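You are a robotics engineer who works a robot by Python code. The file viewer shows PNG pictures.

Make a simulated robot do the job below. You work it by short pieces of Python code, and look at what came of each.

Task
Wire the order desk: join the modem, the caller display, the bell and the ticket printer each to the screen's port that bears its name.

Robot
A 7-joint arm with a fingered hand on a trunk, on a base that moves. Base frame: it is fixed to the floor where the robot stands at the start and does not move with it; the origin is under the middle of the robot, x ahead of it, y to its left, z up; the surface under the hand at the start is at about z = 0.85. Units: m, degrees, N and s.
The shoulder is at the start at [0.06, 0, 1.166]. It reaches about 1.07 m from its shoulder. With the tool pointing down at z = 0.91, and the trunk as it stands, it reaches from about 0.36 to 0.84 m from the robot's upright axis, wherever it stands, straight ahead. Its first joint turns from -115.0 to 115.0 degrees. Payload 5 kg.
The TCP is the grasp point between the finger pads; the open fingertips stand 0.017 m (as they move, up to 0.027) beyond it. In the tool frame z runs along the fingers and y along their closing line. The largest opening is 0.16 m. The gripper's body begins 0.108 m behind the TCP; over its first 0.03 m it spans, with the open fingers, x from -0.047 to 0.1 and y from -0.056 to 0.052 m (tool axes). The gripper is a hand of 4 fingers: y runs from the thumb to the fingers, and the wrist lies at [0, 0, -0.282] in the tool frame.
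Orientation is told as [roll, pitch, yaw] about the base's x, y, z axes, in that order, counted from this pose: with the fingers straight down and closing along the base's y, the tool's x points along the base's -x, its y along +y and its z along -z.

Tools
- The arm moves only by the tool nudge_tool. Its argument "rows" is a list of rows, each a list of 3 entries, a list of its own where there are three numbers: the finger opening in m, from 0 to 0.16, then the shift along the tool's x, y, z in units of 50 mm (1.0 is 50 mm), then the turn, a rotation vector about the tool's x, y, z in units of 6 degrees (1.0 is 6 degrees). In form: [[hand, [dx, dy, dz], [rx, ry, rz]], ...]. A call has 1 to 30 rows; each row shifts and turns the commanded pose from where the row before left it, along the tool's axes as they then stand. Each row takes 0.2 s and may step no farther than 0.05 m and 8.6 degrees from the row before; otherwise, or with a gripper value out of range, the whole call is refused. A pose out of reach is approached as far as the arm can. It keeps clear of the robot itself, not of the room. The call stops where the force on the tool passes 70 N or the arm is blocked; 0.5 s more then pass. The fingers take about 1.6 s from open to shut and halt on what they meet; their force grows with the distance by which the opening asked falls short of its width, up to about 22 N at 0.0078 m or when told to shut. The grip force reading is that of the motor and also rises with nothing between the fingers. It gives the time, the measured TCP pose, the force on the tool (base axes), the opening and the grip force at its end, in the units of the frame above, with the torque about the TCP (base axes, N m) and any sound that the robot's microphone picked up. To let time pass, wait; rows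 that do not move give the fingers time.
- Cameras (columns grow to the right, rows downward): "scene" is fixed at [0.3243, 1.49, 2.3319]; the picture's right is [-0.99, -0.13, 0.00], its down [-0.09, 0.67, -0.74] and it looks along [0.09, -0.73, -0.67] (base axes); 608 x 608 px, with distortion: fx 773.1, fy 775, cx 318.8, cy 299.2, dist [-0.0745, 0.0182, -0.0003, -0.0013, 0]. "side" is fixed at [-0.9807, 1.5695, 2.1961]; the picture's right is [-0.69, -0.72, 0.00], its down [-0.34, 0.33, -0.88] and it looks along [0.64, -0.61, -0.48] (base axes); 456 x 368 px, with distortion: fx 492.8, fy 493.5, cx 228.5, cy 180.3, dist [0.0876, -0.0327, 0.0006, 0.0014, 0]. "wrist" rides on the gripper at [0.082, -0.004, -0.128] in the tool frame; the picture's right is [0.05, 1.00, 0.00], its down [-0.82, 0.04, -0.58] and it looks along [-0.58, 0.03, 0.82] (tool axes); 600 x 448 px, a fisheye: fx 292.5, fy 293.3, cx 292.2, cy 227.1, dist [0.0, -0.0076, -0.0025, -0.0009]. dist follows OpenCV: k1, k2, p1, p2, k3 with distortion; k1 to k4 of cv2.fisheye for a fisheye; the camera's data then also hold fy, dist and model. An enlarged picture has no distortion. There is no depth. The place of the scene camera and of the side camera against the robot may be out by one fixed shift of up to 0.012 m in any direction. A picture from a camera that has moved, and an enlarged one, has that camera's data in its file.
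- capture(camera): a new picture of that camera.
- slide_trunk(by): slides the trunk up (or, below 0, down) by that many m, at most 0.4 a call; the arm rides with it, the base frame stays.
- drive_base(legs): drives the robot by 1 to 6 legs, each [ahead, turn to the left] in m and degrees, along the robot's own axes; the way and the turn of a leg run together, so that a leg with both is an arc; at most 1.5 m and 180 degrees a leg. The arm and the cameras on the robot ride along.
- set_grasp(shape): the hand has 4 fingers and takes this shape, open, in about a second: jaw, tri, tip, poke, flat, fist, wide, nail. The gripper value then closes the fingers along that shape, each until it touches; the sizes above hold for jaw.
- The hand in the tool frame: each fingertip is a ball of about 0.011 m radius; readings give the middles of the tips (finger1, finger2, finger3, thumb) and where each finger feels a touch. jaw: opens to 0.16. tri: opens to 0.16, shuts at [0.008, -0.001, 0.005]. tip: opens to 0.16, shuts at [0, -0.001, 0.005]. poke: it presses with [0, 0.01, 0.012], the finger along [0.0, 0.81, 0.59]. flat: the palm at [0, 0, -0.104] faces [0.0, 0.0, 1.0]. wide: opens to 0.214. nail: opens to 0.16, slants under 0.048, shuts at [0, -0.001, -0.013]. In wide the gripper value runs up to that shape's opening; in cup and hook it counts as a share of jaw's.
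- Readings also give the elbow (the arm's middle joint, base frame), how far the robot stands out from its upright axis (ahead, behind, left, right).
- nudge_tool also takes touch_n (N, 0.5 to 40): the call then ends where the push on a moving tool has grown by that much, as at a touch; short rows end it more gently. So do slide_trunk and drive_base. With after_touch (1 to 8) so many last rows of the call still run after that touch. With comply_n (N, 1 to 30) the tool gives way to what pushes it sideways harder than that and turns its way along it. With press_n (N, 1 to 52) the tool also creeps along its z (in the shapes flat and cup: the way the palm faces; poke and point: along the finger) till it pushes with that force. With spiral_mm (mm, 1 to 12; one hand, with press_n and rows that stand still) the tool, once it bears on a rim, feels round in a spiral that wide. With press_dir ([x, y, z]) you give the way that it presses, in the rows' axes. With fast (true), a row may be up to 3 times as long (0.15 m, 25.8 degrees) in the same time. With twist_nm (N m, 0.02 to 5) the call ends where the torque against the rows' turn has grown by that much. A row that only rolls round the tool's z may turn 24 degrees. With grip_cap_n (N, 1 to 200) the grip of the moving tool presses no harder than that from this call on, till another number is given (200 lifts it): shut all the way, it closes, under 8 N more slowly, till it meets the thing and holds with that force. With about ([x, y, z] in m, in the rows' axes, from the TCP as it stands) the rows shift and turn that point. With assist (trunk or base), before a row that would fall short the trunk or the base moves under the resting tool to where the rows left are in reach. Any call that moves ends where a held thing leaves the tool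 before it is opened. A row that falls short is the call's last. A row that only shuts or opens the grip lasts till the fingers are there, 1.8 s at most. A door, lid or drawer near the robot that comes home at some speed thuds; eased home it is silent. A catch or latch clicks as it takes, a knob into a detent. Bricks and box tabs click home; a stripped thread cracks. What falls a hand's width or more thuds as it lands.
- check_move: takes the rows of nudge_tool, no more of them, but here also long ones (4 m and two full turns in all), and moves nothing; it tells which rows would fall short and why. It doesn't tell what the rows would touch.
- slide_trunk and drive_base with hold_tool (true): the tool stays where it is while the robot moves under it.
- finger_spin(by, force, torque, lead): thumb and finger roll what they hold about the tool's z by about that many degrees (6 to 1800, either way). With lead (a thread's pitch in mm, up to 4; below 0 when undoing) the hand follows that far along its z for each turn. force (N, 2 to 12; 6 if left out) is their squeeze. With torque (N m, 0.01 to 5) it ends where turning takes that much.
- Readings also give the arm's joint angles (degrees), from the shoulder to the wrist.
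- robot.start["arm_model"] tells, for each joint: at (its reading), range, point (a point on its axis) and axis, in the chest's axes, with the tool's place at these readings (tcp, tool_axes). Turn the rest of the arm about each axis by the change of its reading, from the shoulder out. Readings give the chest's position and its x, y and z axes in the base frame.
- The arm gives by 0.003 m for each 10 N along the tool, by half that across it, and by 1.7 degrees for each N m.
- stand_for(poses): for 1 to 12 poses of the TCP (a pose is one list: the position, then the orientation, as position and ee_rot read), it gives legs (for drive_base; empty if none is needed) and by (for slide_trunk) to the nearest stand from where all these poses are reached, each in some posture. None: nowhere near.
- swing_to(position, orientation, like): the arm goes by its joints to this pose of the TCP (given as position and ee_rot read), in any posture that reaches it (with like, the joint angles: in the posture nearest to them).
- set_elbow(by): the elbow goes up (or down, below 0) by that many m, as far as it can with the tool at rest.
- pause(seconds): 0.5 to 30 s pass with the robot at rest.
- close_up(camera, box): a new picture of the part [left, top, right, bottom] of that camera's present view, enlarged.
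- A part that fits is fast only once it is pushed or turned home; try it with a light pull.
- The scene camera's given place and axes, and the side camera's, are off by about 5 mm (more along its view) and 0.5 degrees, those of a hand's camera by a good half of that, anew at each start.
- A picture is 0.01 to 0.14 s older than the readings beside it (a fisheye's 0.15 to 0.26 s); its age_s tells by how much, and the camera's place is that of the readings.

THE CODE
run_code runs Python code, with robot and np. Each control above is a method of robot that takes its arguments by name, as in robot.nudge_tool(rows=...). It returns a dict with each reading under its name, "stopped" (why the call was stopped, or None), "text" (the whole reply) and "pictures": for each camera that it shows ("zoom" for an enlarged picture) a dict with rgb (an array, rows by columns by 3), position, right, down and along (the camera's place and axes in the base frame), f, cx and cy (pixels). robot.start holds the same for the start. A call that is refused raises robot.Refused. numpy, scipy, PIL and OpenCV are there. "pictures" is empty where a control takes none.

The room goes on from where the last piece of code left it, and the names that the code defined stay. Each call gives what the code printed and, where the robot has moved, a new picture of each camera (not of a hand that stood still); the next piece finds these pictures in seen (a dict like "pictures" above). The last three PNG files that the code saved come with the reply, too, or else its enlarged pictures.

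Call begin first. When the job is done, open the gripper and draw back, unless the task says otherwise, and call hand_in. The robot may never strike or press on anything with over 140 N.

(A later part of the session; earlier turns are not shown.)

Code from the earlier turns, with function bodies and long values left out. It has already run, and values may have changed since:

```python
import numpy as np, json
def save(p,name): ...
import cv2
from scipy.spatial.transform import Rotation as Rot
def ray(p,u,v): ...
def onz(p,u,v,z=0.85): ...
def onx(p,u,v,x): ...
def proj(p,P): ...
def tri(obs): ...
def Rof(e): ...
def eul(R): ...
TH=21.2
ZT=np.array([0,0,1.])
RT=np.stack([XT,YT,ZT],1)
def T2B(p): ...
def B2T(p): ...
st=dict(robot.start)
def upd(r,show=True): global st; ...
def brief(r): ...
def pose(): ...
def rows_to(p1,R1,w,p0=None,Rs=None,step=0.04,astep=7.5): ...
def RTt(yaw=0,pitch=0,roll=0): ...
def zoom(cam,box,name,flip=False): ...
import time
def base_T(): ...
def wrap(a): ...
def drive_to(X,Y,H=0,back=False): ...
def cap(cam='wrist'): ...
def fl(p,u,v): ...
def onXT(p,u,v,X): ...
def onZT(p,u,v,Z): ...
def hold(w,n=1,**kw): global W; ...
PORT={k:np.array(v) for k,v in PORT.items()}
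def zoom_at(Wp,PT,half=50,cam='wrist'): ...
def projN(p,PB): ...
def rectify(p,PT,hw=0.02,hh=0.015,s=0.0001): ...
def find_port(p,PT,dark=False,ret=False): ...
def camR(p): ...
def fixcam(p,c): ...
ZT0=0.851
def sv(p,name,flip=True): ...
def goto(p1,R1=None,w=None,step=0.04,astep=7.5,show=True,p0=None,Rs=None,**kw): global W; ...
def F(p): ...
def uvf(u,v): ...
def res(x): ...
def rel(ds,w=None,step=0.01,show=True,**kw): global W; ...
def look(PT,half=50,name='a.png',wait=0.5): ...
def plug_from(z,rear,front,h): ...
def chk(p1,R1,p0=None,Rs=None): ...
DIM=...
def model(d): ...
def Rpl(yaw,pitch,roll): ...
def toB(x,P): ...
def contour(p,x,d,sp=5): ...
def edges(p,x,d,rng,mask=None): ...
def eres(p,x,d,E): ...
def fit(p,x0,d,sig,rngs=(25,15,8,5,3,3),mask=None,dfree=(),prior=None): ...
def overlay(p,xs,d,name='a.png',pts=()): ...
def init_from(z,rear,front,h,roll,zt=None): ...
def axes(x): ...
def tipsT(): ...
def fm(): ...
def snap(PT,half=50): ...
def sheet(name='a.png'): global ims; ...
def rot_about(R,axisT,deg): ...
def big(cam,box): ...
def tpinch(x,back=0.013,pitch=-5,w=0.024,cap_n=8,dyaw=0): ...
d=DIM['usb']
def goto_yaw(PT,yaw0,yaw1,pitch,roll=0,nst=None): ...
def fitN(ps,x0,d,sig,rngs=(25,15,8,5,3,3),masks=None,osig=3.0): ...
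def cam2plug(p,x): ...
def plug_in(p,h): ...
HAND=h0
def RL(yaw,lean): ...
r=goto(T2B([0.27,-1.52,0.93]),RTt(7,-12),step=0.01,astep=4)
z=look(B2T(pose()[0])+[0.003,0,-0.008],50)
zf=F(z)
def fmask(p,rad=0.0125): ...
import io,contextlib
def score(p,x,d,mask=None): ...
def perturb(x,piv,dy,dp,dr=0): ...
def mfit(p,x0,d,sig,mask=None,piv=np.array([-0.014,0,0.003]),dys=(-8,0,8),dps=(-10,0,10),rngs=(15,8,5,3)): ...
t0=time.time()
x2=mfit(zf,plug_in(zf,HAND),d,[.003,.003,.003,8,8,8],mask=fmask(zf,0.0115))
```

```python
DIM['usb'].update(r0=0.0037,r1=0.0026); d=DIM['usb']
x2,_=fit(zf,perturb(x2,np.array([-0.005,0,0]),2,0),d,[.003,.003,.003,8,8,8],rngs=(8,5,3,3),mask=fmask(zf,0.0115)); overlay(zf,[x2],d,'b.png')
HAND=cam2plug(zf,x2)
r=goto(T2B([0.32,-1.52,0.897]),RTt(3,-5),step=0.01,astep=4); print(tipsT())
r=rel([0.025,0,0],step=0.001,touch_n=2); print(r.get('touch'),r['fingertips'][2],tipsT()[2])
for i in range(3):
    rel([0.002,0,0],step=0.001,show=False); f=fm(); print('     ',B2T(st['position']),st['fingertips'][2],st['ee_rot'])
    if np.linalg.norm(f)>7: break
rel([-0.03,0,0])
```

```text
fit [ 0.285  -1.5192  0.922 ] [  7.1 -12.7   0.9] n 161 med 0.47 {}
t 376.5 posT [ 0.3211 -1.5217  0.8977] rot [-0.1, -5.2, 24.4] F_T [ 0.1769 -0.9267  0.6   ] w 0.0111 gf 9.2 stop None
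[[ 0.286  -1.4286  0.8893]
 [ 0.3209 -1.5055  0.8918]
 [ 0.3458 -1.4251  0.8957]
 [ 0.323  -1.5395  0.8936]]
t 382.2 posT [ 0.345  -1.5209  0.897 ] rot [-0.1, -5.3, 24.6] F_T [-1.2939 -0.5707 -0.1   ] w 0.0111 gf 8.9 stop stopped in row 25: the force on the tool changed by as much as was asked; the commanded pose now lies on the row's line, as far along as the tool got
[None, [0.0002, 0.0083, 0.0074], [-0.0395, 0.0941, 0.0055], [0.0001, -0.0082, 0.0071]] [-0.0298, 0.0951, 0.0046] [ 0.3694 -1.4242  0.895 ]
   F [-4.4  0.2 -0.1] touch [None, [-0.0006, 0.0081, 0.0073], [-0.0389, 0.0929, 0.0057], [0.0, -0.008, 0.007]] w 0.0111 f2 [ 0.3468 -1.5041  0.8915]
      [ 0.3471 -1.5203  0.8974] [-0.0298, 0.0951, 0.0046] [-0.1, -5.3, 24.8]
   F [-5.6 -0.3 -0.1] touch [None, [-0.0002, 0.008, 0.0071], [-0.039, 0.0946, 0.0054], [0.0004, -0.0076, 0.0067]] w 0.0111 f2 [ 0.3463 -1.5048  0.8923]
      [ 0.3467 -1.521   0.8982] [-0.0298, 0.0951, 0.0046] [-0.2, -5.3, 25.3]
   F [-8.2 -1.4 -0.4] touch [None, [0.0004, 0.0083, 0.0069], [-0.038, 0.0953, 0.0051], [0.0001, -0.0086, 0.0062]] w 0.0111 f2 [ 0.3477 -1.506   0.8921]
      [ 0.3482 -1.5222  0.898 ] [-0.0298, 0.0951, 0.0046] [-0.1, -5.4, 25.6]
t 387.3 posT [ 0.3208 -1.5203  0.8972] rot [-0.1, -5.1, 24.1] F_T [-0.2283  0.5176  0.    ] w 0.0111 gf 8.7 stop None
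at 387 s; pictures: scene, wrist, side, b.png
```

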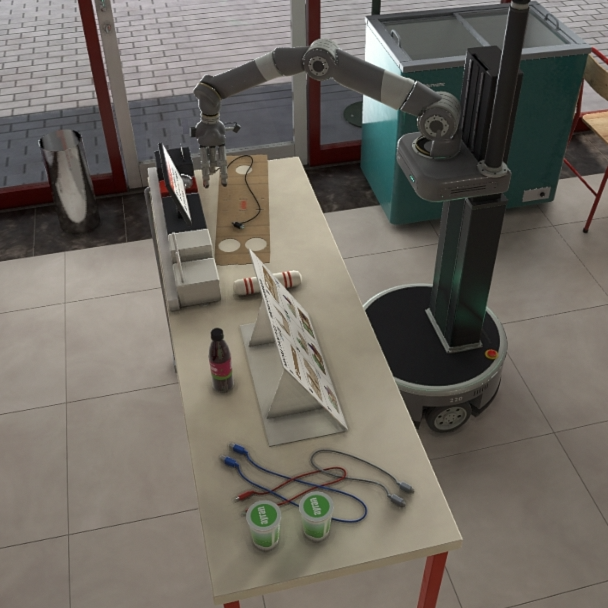

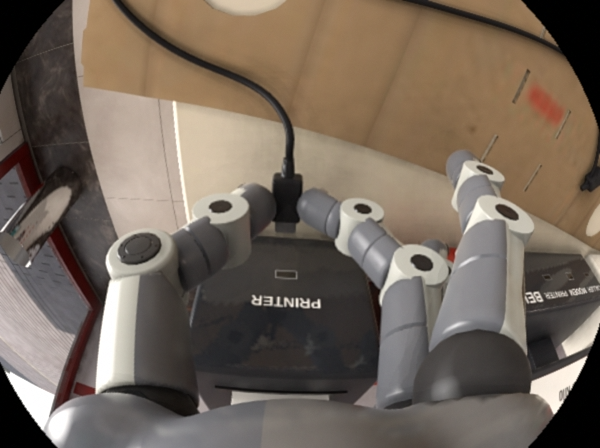

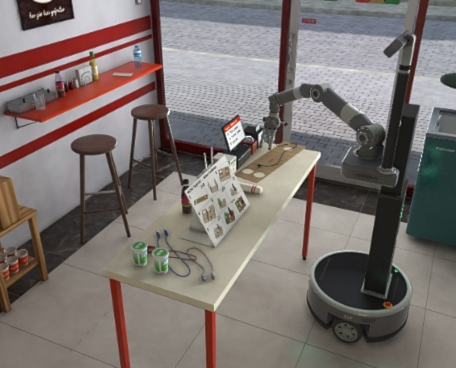

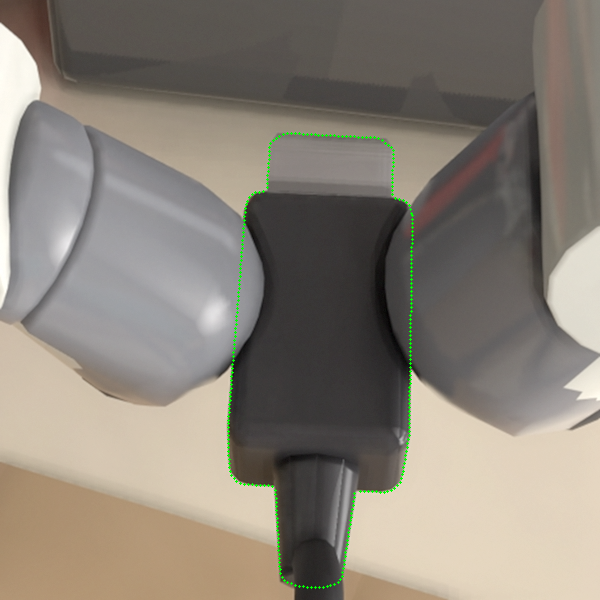

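```python
r=hold(0.0,4,grip_cap_n=3); brief(r); print(r['fingertips'])
r=goto(T2B([0.305,-1.50,0.878]),RTt(0,0),step=0.005,astep=3)
r=rel([0,0,-0.012],step=0.0007,touch_n=2); print(r.get('touch'))
hold(0.016,1); hold(0.03,2)
rel([-0.005,0,0.02])
z=look([0.305,-1.50,0.857],50); zf=F(z)
x=mfit(zf,[0.317,-1.50,0.857,0,0,0],d,[.01,.01,.001,20,5,5],dys=(-15,0,15),dps=(0,),rngs=(30,15,8,5,3)); overlay(zf,[x],d,'a.png',pts=tipsT()); xb=x
```

```text
t 388.6 posT [ 0.3208 -1.5201  0.8968] rot [-0.1, -5.0, 24.1] F_T [-0.7611 -0.0266 -0.2   ] w 0.0119 gf 2.9 stop None
[[0.0303, 0.1073, -0.0014], [0.0003, 0.0173, 0.0061], [-0.0299, 0.107, -0.0021], [0.0004, -0.0189, 0.0034]]
t 390.5 posT [ 0.3051 -1.5     0.8778] rot [0.4, -0.1, 21.2] F_T [ 0.295   0.2074 -0.6   ] w 0.0119 gf 3.1 stop None
t 394.1 posT [ 0.3049 -1.5     0.8689] rot [0.4, 0.0, 21.1] F_T [0.1446 0.3729 0.7   ] w 0.0122 gf 2.9 stop stopped in row 15: the force on the tool changed by as much as was asked; the commanded pose now lies on the row's line, as far along as the tool got
[None, [0.0004, 0.0084, 0.0059], None, [-0.0003, -0.0089, 0.0053]]
t 397.0 posT [ 0.3007 -1.4988  0.8899] rot [0.4, -0.1, 21.1] F_T [ 0.3215 -0.5537  0.    ] w 0.0316 gf 0.1 stop None
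  score 121.2 [ 0.3193 -1.4976  0.8564] [  4.4   6.3 -10.5]
  score 96.4 [ 0.3184 -1.4976  0.8572] [ 4.4  3.  -8.8]
  score 36.1 [ 0.3184 -1.5003  0.8564] [-9.4 -1.5 -0.3]
at 398 s; pictures: scene, wrist, side, a.png
```

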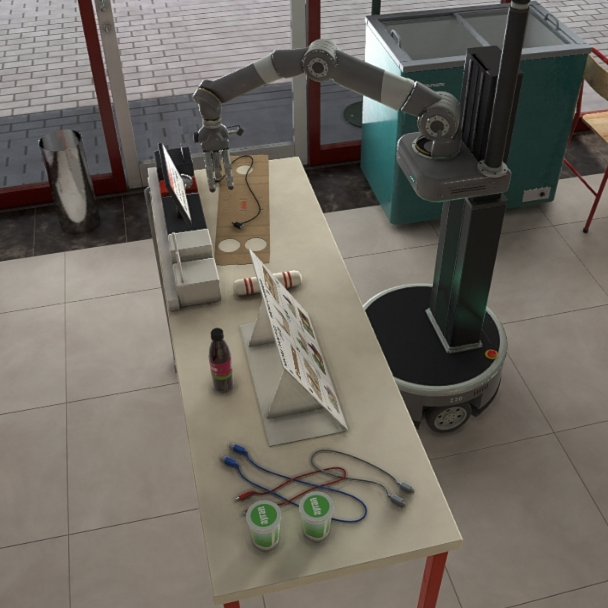

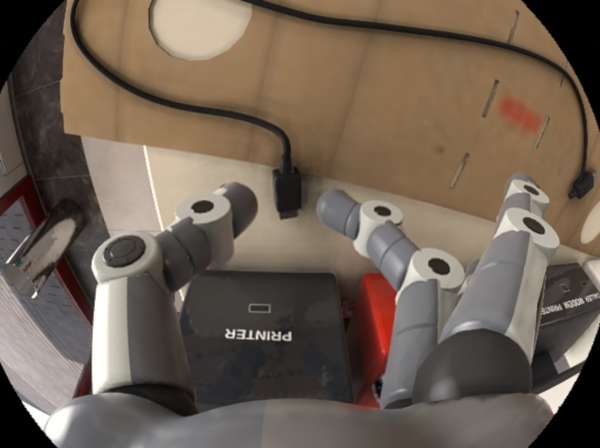

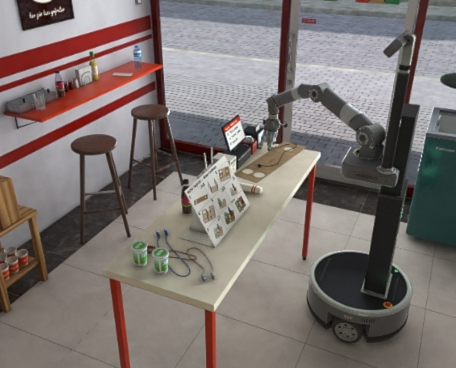

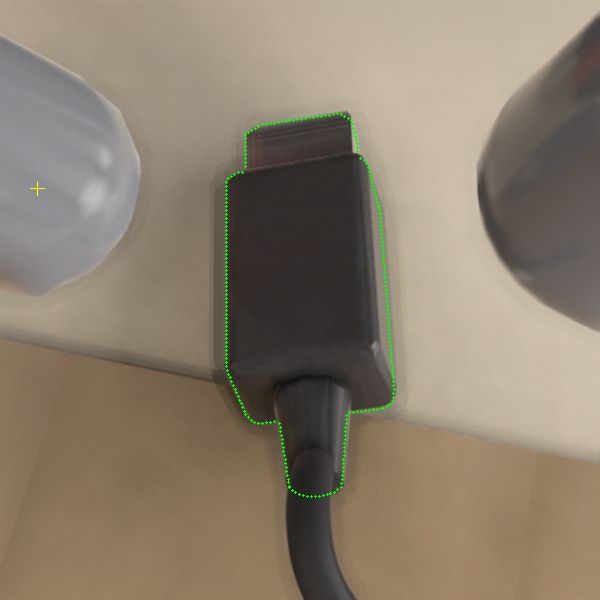

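```python
def straddle(x,back,pitch,dyaw,w=0.03,roll=0,zs=None,tn=2.5):
    zs=ZT0 if zs is None else zs
    ax=Rpl(*x[3:])[:,0]; pc=x[:3]-ax*back
    Rg=RTt(yaw=x[3]+dyaw,pitch=pitch,roll=roll)
    tc=T2B([pc[0],pc[1],zs+0.015])-Rg@np.array([0,-0.0005,0.005])
    goto(tc+ZT*0.018,Rg,w=w,step=0.02,show=False); hold(w,1)
    goto(tc+ZT*0.006,Rg,step=0.004,show=False)
    r=rel([0,0,-0.011],step=0.0007,touch_n=tn); print(r.get('touch')); return pc
pc=straddle(xb,0.008,0,0)
hold(0.0,3,grip_cap_n=2.5); print(st['width'],st.get('touch'))
rel([[0,0,0.0015],[0.017,0,0],[0,0,-0.0015]],step=0.003)
hold(0.02,1); hold(0.03,1); rel([-0.012,0,0.018])
z=look([0.32,-1.50,0.857],50); zf=F(z)
x=mfit(zf,[0.336,-1.497,0.8568,4,0,0],d,[.01,.01,.001,20,5,3],dys=(-10,0,10),dps=(0,),rngs=(30,15,8,5,3)); overlay(zf,[x],d,'a.png',pts=tipsT()); xb=x
```

```text
t 403.3 posT [ 0.3125 -1.4981  0.8684] rot [-0.2, 0.0, 25.9] F_T [0.2379 0.3368 0.    ] w 0.0315 gf 0.1 stop stopped in row 16: the force on the tool changed by as much as was asked; the commanded pose now lies on the row's line, as far along as the tool got
[None, None, None, [0.0018, -0.0313, 0.0191]]
0.0139 [None, [0.0, 0.008, 0.0058], None, [0.0009, -0.0127, 0.0103]]
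t 407.0 posT [ 0.3265 -1.4974  0.8675] rot [-0.2, -0.2, 25.7] F_T [-0.5746 -0.0989  2.4   ] w 0.0141 gf 2.8 stop None
t 410.3 posT [ 0.3158 -1.4994  0.8871] rot [-0.2, -0.1, 25.8] F_T [ 0.2475  1.1911 -0.8   ] w 0.0303 gf 0.1 stop None
  score 160.7 [ 0.334  -1.4977  0.8578] [  2.9   2.2 -14. ]
  score 110.5 [ 0.3342 -1.4974  0.8572] [  3.2   1.9 -10.2]
  score 101.2 [ 0.3342 -1.4973  0.8569] [ 3.5  1.8 -7.9]
at 411 s; pictures: scene, wrist, side, a.png
```

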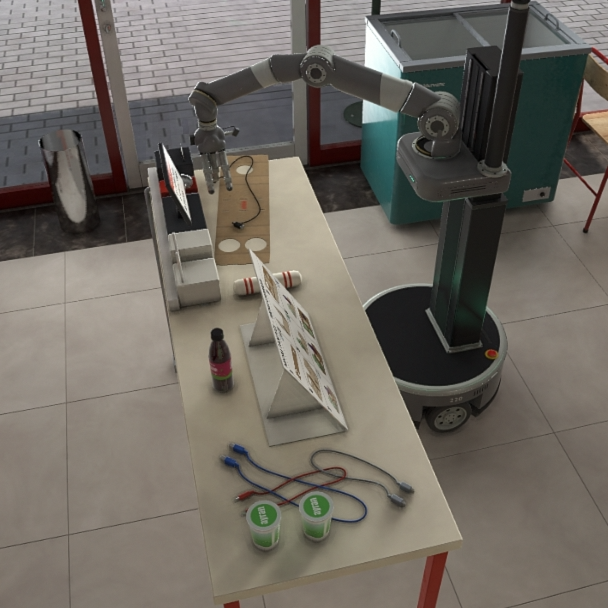

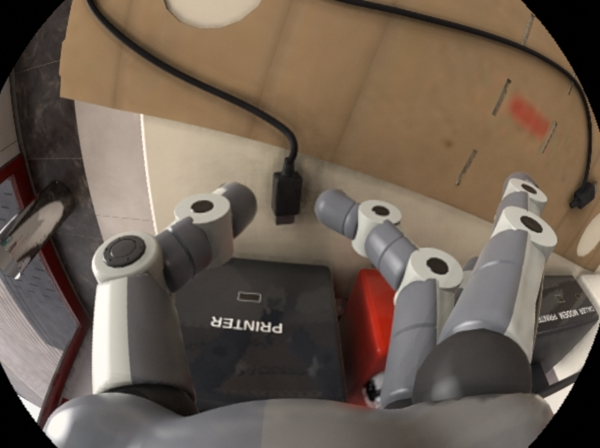

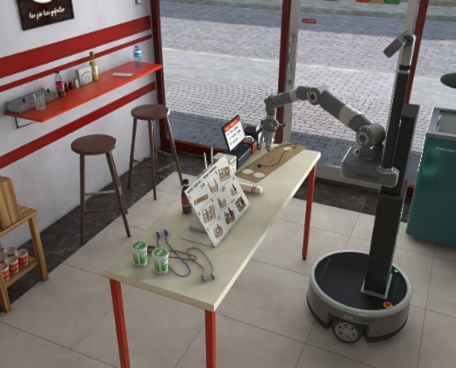

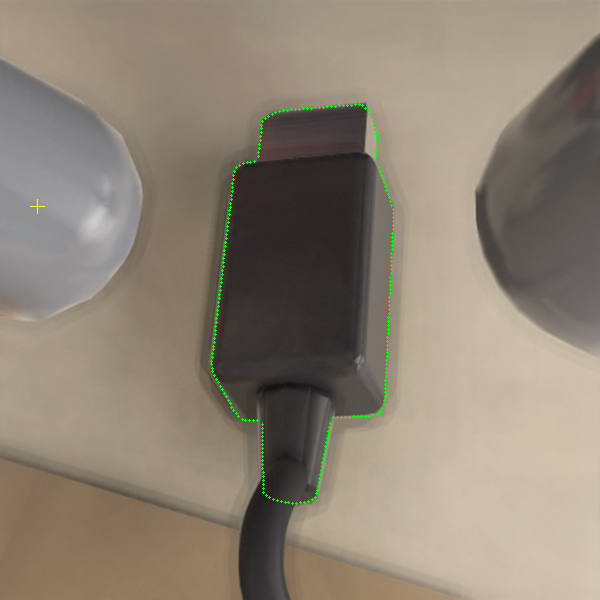

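```python
pc=straddle(xb,0.018,-15,10)
snap(pc)
r=hold(0.0,3,grip_cap_n=4); brief(r); print(r.get('touch'),r['fingertips']); snap(pc)
rel([0,0,0.02],step=0.004); print(st.get('touch'))
z=look(pc+ZT*0.02,50); zf=F(z); snap(pc+ZT*0.02); sheet('b.png')
x0=xb.copy(); x0[2]+=0.02; x0[5]=-5
x2=mfit(zf,x0,d,[.003,.003,.003,8,8,8],mask=fmask(zf,0.0115),dys=(-4,4),dps=(-10,0,10))
overlay(zf,[x2],d,'a.png',pts=tipsT()); print((tipsT()-x2[:3])@Rpl(*x2[3:]))
```

```text
t 416.1 posT [ 0.3138 -1.4989  0.8711] rot [0.2, -15.0, 33.8] F_T [0.1085 0.2797 0.8   ] w 0.0298 gf 0.1 stop stopped in row 13: the force on the tool changed by as much as was asked; the commanded pose now lies on the row's line, as far along as the tool got
[None, None, None, [0.0084, -0.0302, 0.0185]]
t 417.9 posT [ 0.3138 -1.4989  0.8708] rot [0.2, -15.0, 33.8] F_T [-0.4034 -0.4871  0.8   ] w 0.0112 gf 3.7 stop None
[None, [0.0017, 0.0093, 0.0091], None, [-0.0009, -0.0079, 0.0074]] [[0.0298, 0.1085, -0.0028], [0.0002, 0.0156, 0.0059], [-0.03, 0.1095, -0.0023], [0.0005, -0.0186, 0.0039]]
t 419.2 posT [ 0.3144 -1.4996  0.8828] rot [0.2, -15.0, 33.8] F_T [0.704 0.156 0.2  ] w 0.0001 gf 2.4 stop stopped in row 5: the held thing left the tool; the commanded pose is now the measured one
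None
  score 31.2 [ 0.3331 -1.4961  0.8796] [ 5.6 -9.8  3.5]
  score 29.9 [ 0.3345 -1.4985  0.8797] [ 2.4 -2.2  0.9]
  score 25.1 [ 0.334  -1.4955  0.8784] [7.5 0.5 4. ]
[[-0.0617  0.108   0.0066]
 [-0.0178  0.0072 -0.0001]
 [-0.0035  0.1181  0.0111]
 [-0.0162 -0.0117  0.0027]]
at 420 s; pictures: scene, wrist, side, b.png, a.png
```

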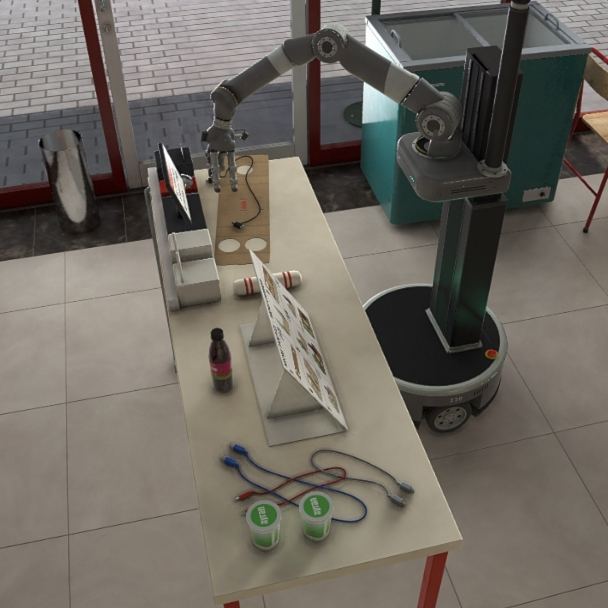

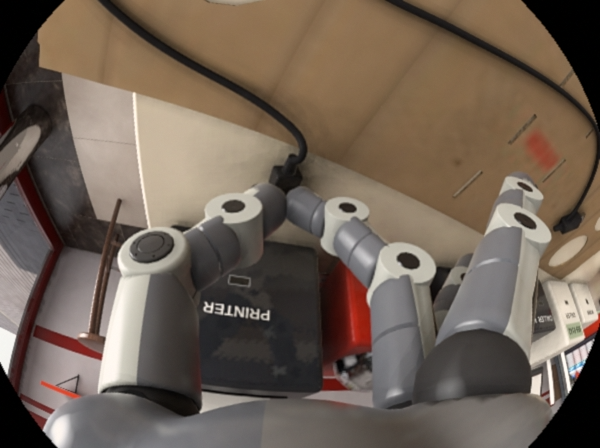

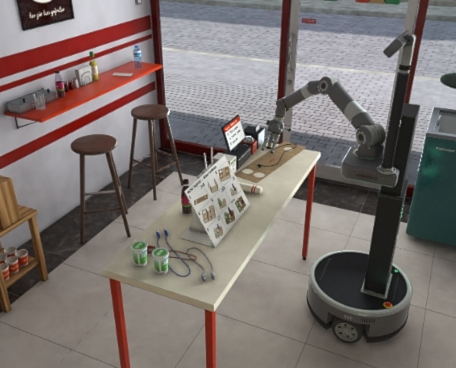

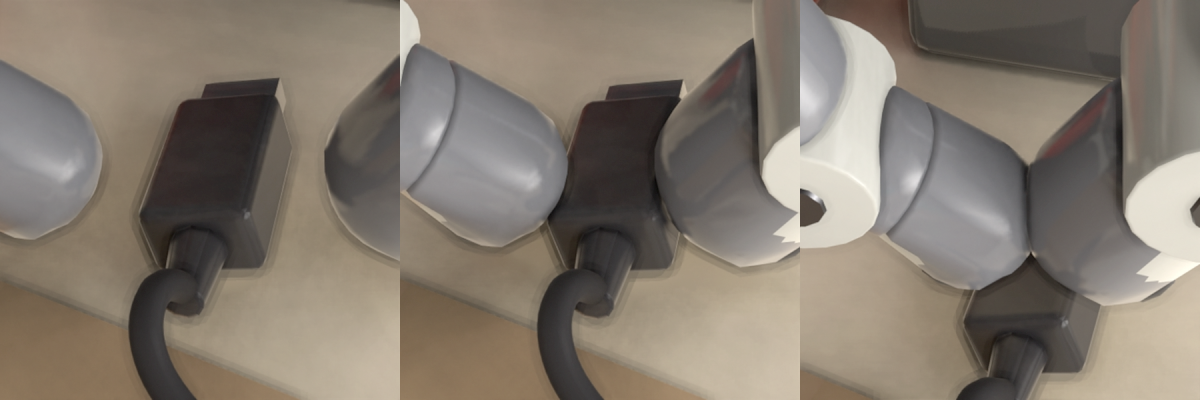

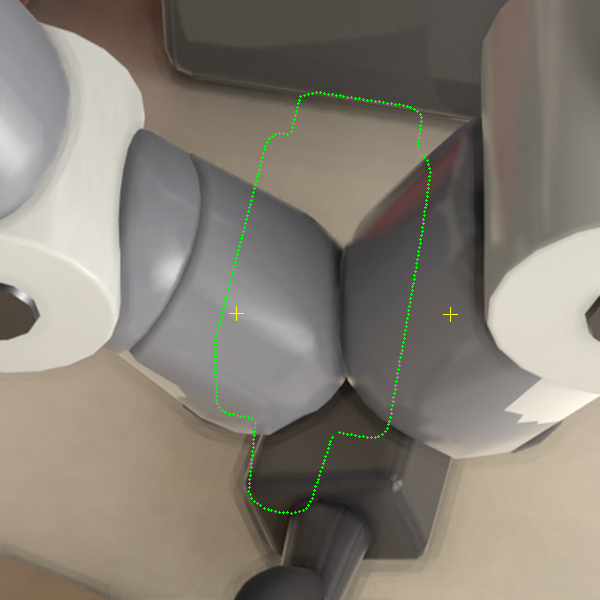

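```python
rel([-0.01,0,0.02])
r=upd(robot.set_grasp(shape='nail'),False); W=0.16
hold(0.03,3); print(st['width'],st['fingertips'])
goto(T2B([0.31,-1.50,0.875]),RTt(8,0),step=0.01)
z=look([0.32,-1.50,0.857],50); zf=F(z)
x=mfit(zf,xb,d,[.01,.01,.001,20,5,5],dys=(-15,0,15),dps=(0,),rngs=(30,15,8,5,3)); overlay(zf,[x],d,'a.png',pts=tipsT()); xb=x
```

```text
t 420.8 posT [ 0.3029 -1.5009  0.903 ] rot [0.2, -15.0, 33.8] F_T [-0.2797  0.1085  0.1   ] w 0.0001 gf 4.3 stop None
0.0311 [[0.0299, 0.1234, -0.0126], [-0.0003, 0.0249, -0.0126], [-0.0302, 0.1258, -0.0149], [-0.0005, -0.0279, -0.0138]]
t 425.8 posT [ 0.3093 -1.4993  0.8752] rot [0.4, -0.2, 29.3] F_T [-0.8391  0.3255  0.1   ] w 0.0304 gf 0.1 stop None
  score 174.3 [ 0.3345 -1.5006  0.8568] [  0.7   1.4 -17.3]
  score 81.0 [ 0.3344 -1.4993  0.8564] [  3.3   2.3 -12.1]
  score 53.1 [ 0.332  -1.5015  0.8584] [-14.1  -7.2 -12. ]
at 426 s; pictures: scene, wrist, side, a.png
```

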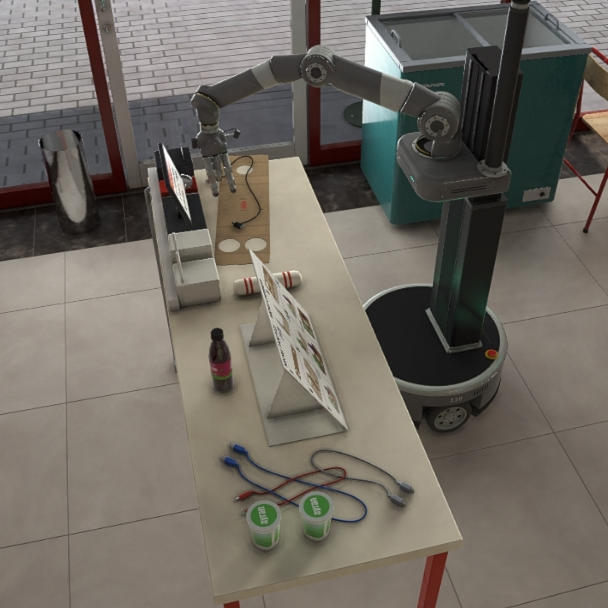

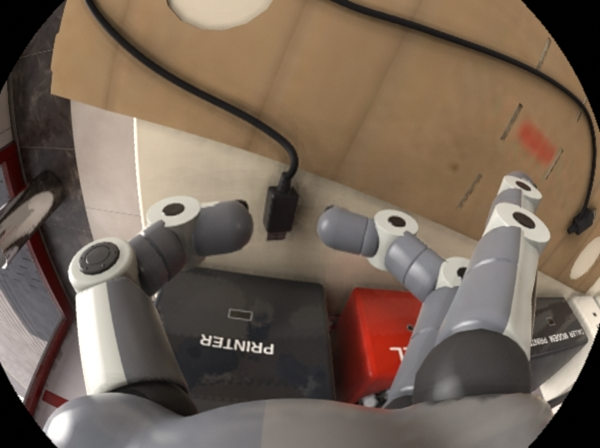

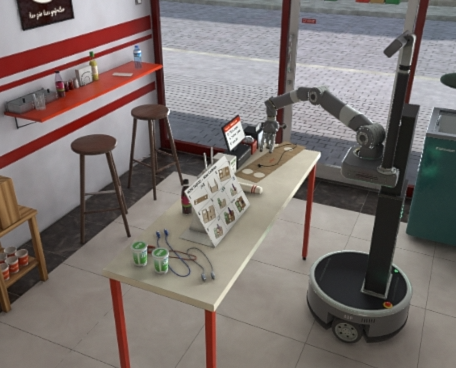

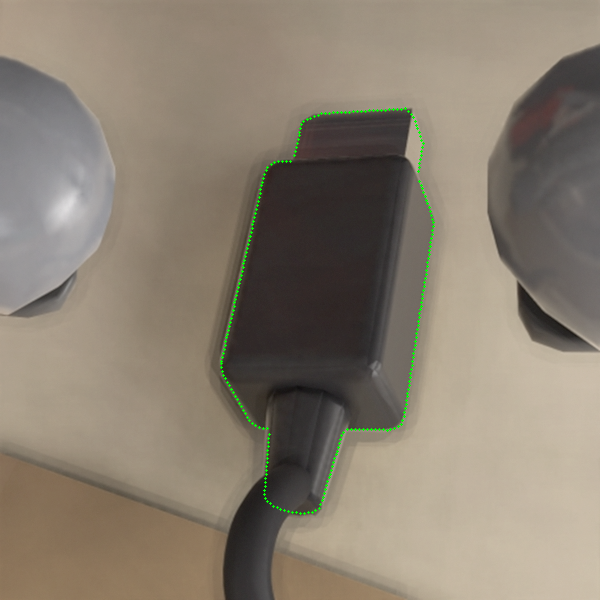

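```python
def straddleN(x,back,pitch,dyaw,w=0.028,roll=0,zs=None,tn=2.5):
    zs=ZT0 if zs is None else zs
    ax=Rpl(*x[3:])[:,0]; pc=x[:3]-ax*back
    Rg=RTt(yaw=x[3]+dyaw,pitch=pitch,roll=roll)
    tc=T2B([pc[0],pc[1],zs+0.012])-Rg@np.array([0,-0.0005,-0.013])
    goto(tc+ZT*0.02,Rg,w=w,step=0.02,show=False); hold(w,1)
    goto(tc+ZT*0.007,Rg,step=0.004,show=False)
    r=rel([0,0,-0.012],step=0.0007,touch_n=tn); print(r.get('touch')); return pc
pc=straddleN(xb,0.0185,0,9,roll=1.5); print(tipsT())
snap(pc)
r=hold(0.0,3,grip_cap_n=5,press_n=3); brief(r); print(r.get('touch'),r['fingertips']); snap(pc)
rel([0,0,0.024],step=0.006); print(st.get('touch'),st['fingertips'])
z=look(pc+ZT*0.024,50); zf=F(z); snap(pc+ZT*0.024); sheet('b.png')
```

```text
t 432.3 posT [ 0.3181 -1.4999  0.8484] rot [1.2, -0.3, 30.7] F_T [0.1599 0.6888 2.2   ] w 0.0288 gf 0.1 stop stopped in row 18: the force on the tool changed by as much as was asked; the commanded pose now lies on the row's line, as far along as the tool got
[None, None, None, [-0.0004, -0.0274, -0.0026]]
[[ 0.2679 -1.3829  0.8652]
 [ 0.3143 -1.4758  0.8604]
 [ 0.3271 -1.3721  0.8664]
 [ 0.322  -1.5261  0.8614]]
t 434.6 posT [ 0.3174 -1.4962  0.8526] rot [2.5, -0.5, 30.7] F_T [-1.0233  3.7219  6.1   ] w 0.0121 gf 5.1 stop None
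[[0.0293, 0.1111, 0.0042], [0.0008, 0.0063, -0.0138], [-0.0301, 0.1083, 0.0065], [-0.0016, -0.009, -0.011]] [[0.0293, 0.1123, -0.0047], [-0.0001, 0.015, -0.0121], [-0.0304, 0.1078, -0.0026], [-0.0001, -0.0209, -0.0135]]
t 435.8 posT [ 0.3186 -1.4981  0.8728] rot [1.4, -0.3, 31.1] F_T [-0.2017 -0.2435 -0.3   ] w 0.0122 gf 5.3 stop None
[None, [0.0003, 0.0071, -0.0141], None, [-0.0002, -0.0102, -0.0127]] [[0.0298, 0.1006, 0.0028], [-0.0001, 0.015, -0.0121], [-0.03, 0.1007, 0.0019], [-0.0001, -0.0209, -0.0135]]
at 436 s; pictures: scene, wrist, side, a.png, b.png
```

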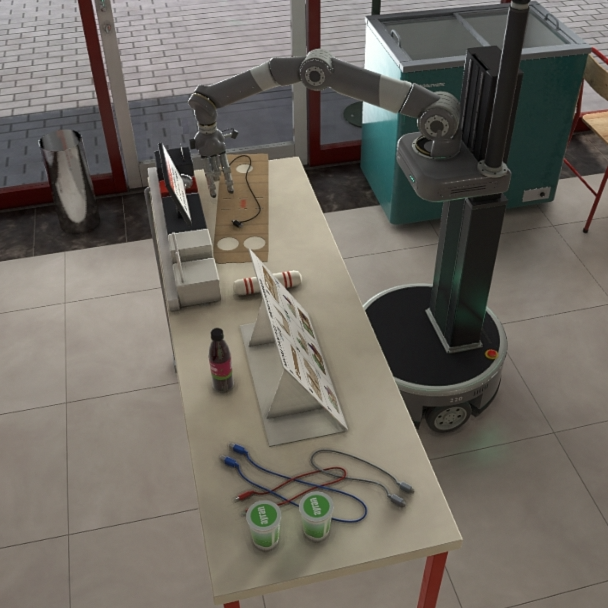

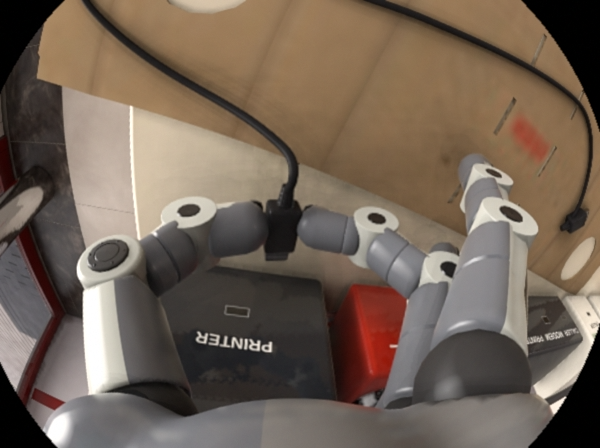

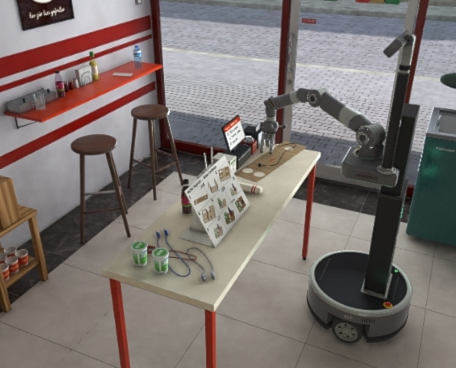

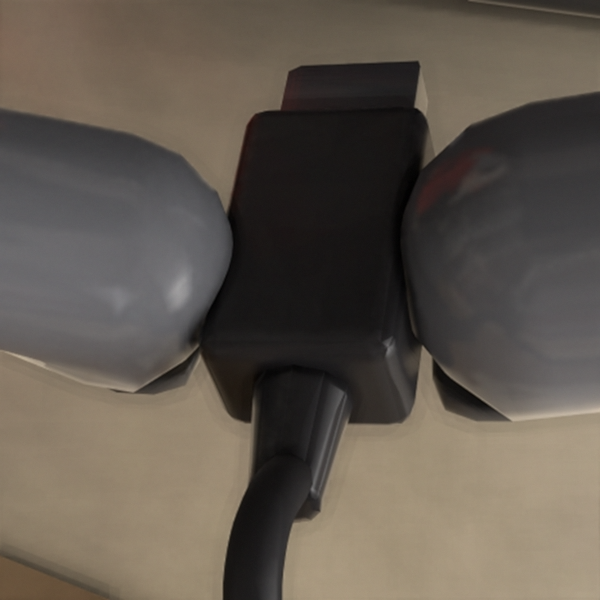

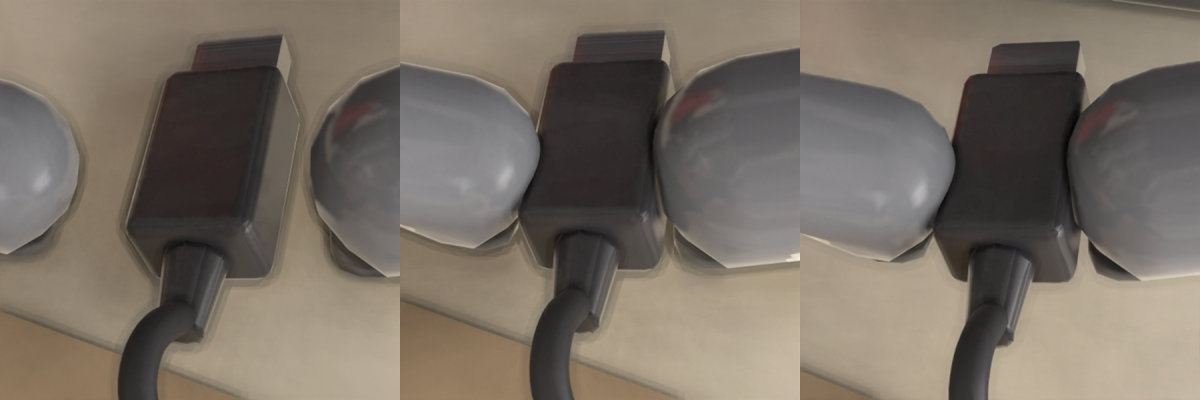

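```python
def fmask(p,rad=0.0115):
    m=np.zeros((600,600),np.uint8); P,R=pose(); dz=0 if st['shape']=='nail' else -.707; dy=np.sqrt(1-dz*dz)
    for i,s in ((1,1),(3,-1)):
        t=np.array(st['fingertips'][i])
        for k in np.linspace(0,0.03,7):
            c=P+R@(t+k*np.array([0,s*dy,dz])); uv=projN(p,c); rr=(rad+(0.0012 if i==3 else 0))*p['f']/np.linalg.norm(c-p['position'])
            cv2.circle(m,(int(uv[0]),int(uv[1])),int(rr),1,-1)
    return m
x0=xb.copy(); x0[2]+=0.021; x0[5]=-10; x0[3]=3
x2=mfit(zf,x0,d,[.003,.003,.003,8,8,8],mask=fmask(zf),dys=(-4,2),dps=(-8,0,8),rngs=(25,15,8,5,3))
overlay(zf,[x2],d,'a.png',pts=tipsT()); print((tipsT()-x2[:3])@Rpl(*x2[3:]), st['ee_rot'])
```

```text
score 133.0 [ 0.3327 -1.4995  0.882 ] [  3.7   2.8 -11.6]
  score 133.0 [ 0.3327 -1.4995  0.882 ] [  3.7   2.8 -11.7]
  score 132.7 [ 0.3327 -1.4995  0.882 ] [  3.7   2.8 -11.7]
[[-0.0538  0.0997  0.0077]
 [-0.0156  0.0162  0.0057]
 [ 0.0055  0.1053  0.013 ]
 [-0.0117 -0.0189 -0.0008]] [1.4, -0.3, 31.1]
at 436 s; pictures: a.png
```

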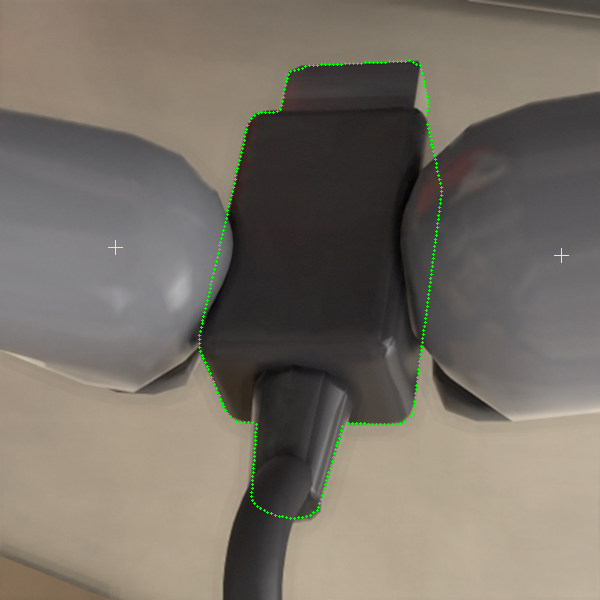

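```python
XP=0.3785
for k in PORT: PORT[k][0]=XP; PORT[k][2]=0.889
def nose(x,d): return x[:3]+Rpl(*x[3:])[:,0]*d['Lt']
def move_plug(x,d,tipT,ypr,step=0.005,**kw):
    # x: plug pose now (T frame); move so that the nose tip is at tipT with the attitude ypr
    dR=RT@Rpl(*ypr)@Rpl(*x[3:]).T@RT.T; P,R=pose()
    p1=T2B(tipT)+dR@(P-T2B(nose(x,d)))
    return goto(p1,dR@R,step=step,astep=3,**kw)
def measure(port,d,dark=False,name='a.png',multi=False,wait=0.4,findp=True):
    global HAND,zf
    if wait: upd(robot.pause(seconds=wait),False)
    Wb=cap(); xg=plug_in(F(Wb),HAND)
    z=zoom_at(Wb,xg[:3]-Rpl(*xg[3:])[:,0]*0.004+ZT*0.001,50); zf=F(z); m=fmask(zf)
    if multi: x=mfit(zf,xg,d,[.002,.002,.002,6,6,6],mask=m,dys=(-4,0,4),dps=(-6,0,6))
    else: x,_=fit(zf,xg,d,[.0015,.0015,.0015,4,4,4],rngs=(10,6,4,3),mask=m)
    HAND=cam2plug(zf,x); P=None
    if findp:
        try:
            zp=F(zoom_at(Wb,PORT[port],50)); uv,P,rect=find_port(zp,PORT[port],dark=dark,ret=True); print('port',P,np.round(rect[1],0),round(rect[2],1))
        except Exception as e: print('port not found',e)
    overlay(zf,[x],d,name,pts=[nose(x,d)]+([P] if P is not None else []))
    print('nose',nose(x,d),'f3 front',round(tipsT()[2][0]+0.0095,4),'hand',np.round(eul(pose()[1])-[0,0,TH],1))
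    return x,P
HAND=cam2plug(zf,x2)
hold(0.0,2,grip_cap_n=4)
move_plug(x2,d,PORT['P']+[-0.014,0,0],(6,0,0))
x2,Pp=measure('P',d)
```

```text
t 438.8 posT [ 0.3359 -1.5134  0.8779] rot [10.9, -3.8, 32.1] F_T [ 0.6317 -0.0305 -1.    ] w 0.0121 gf 3.9 stop None
  !! MISS 0.0066 2.0 chest axes: [[0.9295, 0.3688, -0.0002], [-0.3688, 0.9295, 0.0001], [0.0002, 0.0, 1.0]] [30.9, 83.6, 5.5, 17.5, -25.5, 100.2, -162.6]
Traceback (most recent call last):
  File "code56", line 28, in <module>
    x2,Pp=measure('P',d)
          ~~~~~~~^^^^^^^
  File "code56", line 12, in measure
    if wait: upd(robot.pause(seconds=wait),False)
                 ~~~~~~~~~~~^^^^^^^^^^^^^^
Refused: 0.4 is not a number from 0.5 to 30
at 439 s; pictures: scene, wrist, side
```

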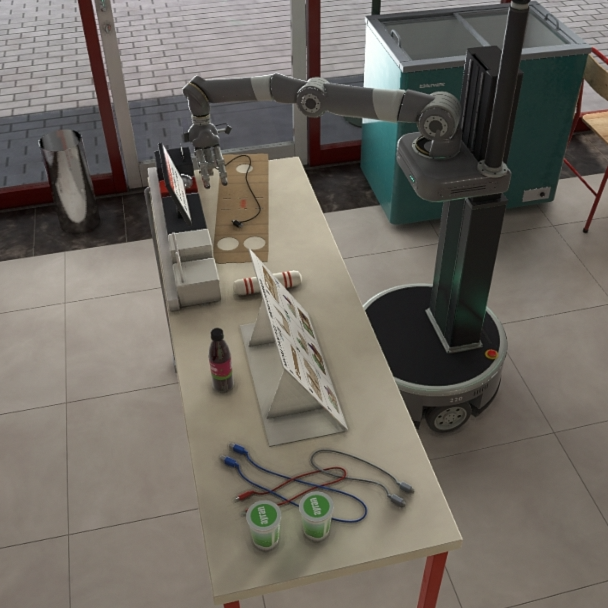

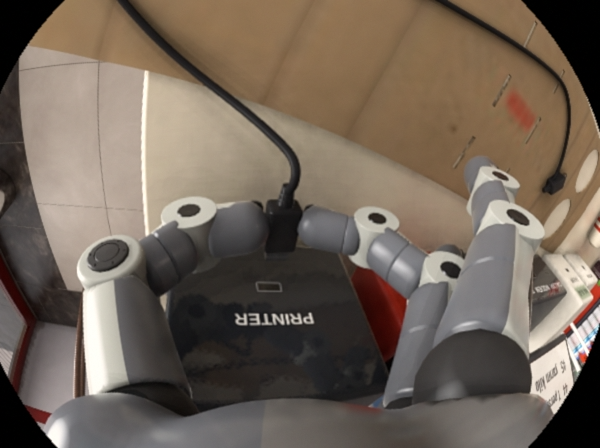

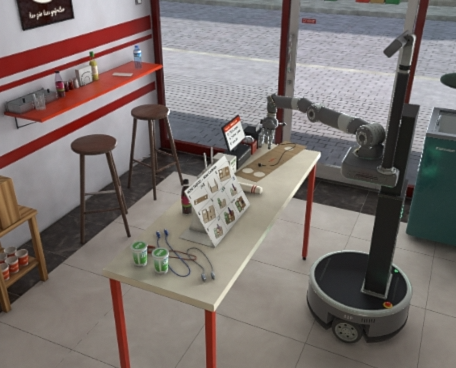

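```python
rel([-0.015,0,0.003])
r=upd(robot.drive_base(legs=[[0.11,0]],hold_tool=True)); print(base_T(),r['joint angles'],r['chest position'])
x2,_=measure('P',d,wait=0.5,findp=False)
move_plug(x2,d,PORT['P']+[-0.014,0,0],(6,0,0))
x2,Pp=measure('P',d,wait=0.5); print(st['joint angles'])
```

```text
t 439.6 posT [ 0.3205 -1.5127  0.8812] rot [10.9, -3.8, 32.1] F_T [0.352 0.078 0.   ] w 0.0121 gf 4.3 stop None
t 442.5 posT [ 0.3198 -1.5137  0.8823] rot [11.0, -3.8, 32.0] F_T [-0.8639 -0.8447 -1.7   ] w 0.0122 gf 3.7 stop None
(np.float64(-0.3017012944556275), np.float64(-1.1796302933223608), 0.6999999999999993) [40.3, 56.4, 8.2, 72.0, -14.2, 67.1, -157.0] [0.2759, -0.6131, 1.1852]
fit [ 0.3355 -1.5164  0.8902] [ 5.  -0.2 -3.3] n 134 med 0.04 {}
nose [ 0.345  -1.5156  0.8903] f3 front 0.3389 hand [11.  -3.8 10.8]
t 444.3 posT [ 0.3404 -1.5169  0.8804] rot [14.2, -4.1, 32.7] F_T [ 0.2283 -0.5176  0.6   ] w 0.0122 gf 4.3 stop None
fit [ 0.3551 -1.5198  0.8908] [ 6.  -0.1  0.2] n 119 med 0.26 {}
port [ 0.3785 -1.5151  0.8923] [ 68. 144.] 89.3
nose [ 0.3646 -1.5188  0.8908] f3 front 0.3582 hand [14.1 -4.2 11.4]
[40.4, 61.3, 9.1, 63.0, -15.7, 75.1, -160.8]
at 445 s; pictures: scene, wrist, side, a.png
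```

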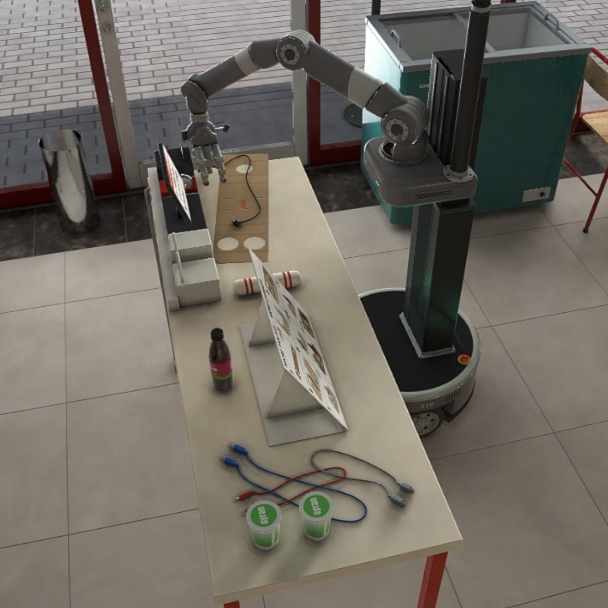

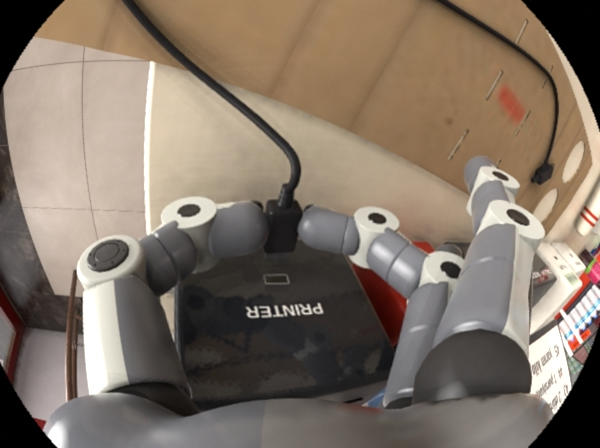

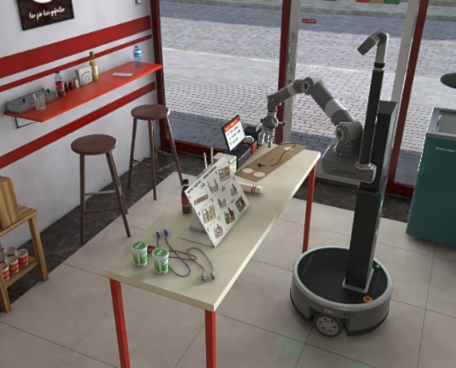

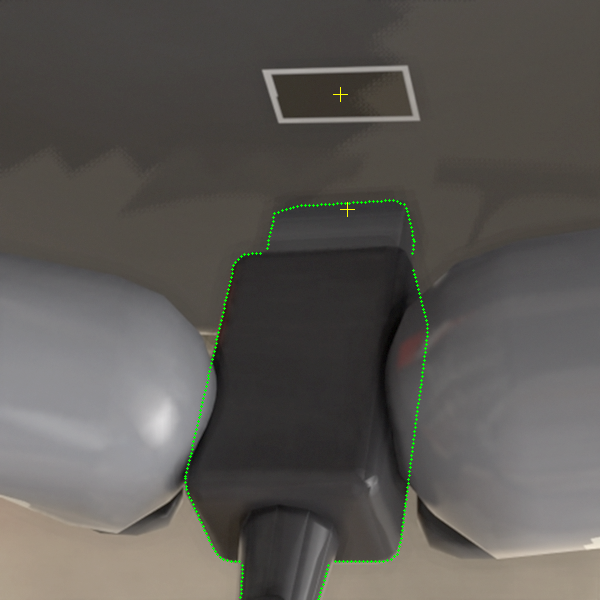

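```python
PORT['P']=Pp.copy()
dl=Pp-nose(x2,d)
rel([dl[0]-0.006,dl[1],dl[2]],step=0.003)
x2,Pp=measure('P',d,wait=0.5,name='b.png')
dl=Pp-nose(x2,d); print('delta',dl)
rel([0,dl[1],dl[2]],show=False)
r=rel([dl[0]+0.007,0,0],step=0.0007,touch_n=2); print(r.get('touch'))
x3,_=measure('P',d,wait=0.5,findp=False); print(st['contact_force'])
```

```text
t 445.7 posT [ 0.3463 -1.5138  0.8824] rot [14.1, -4.2, 32.6] F_T [ 0.0266 -0.7611 -0.2   ] w 0.0122 gf 4.2 stop None
fit [ 0.3626 -1.5165  0.8899] [6.1 0.5 0.5] n 130 med 0.46 {}
port [ 0.3785 -1.5152  0.8902] [ 68. 144.] 89.2
nose [ 0.3722 -1.5155  0.8898] f3 front 0.3644 hand [14.1 -4.2 11.4]
delta [0.0063 0.0003 0.0004]
t 450.1 posT [ 0.3565 -1.5136  0.8832] rot [14.1, -4.3, 32.6] F_T [-2.1121 -0.4679 -0.1   ] w 0.0122 gf 4.2 stop stopped in row 15: the force on the tool changed by as much as was asked; the commanded pose now lies on the row's line, as far along as the tool got
[None, [0.0005, 0.007, -0.0129], [-0.0398, 0.0654, -0.0603], [-0.0002, -0.0094, -0.0103]]
fit [ 0.3718 -1.5157  0.8899] [ 6.1 -0.2 -2.4] n 129 med 0.42 {}
nose [ 0.3813 -1.5146  0.89  ] f3 front 0.3722 hand [14.1 -4.3 11.4]
[-1.4, -0.1, -1.2]
at 451 s; pictures: scene, wrist, side, b.png, a.png
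```

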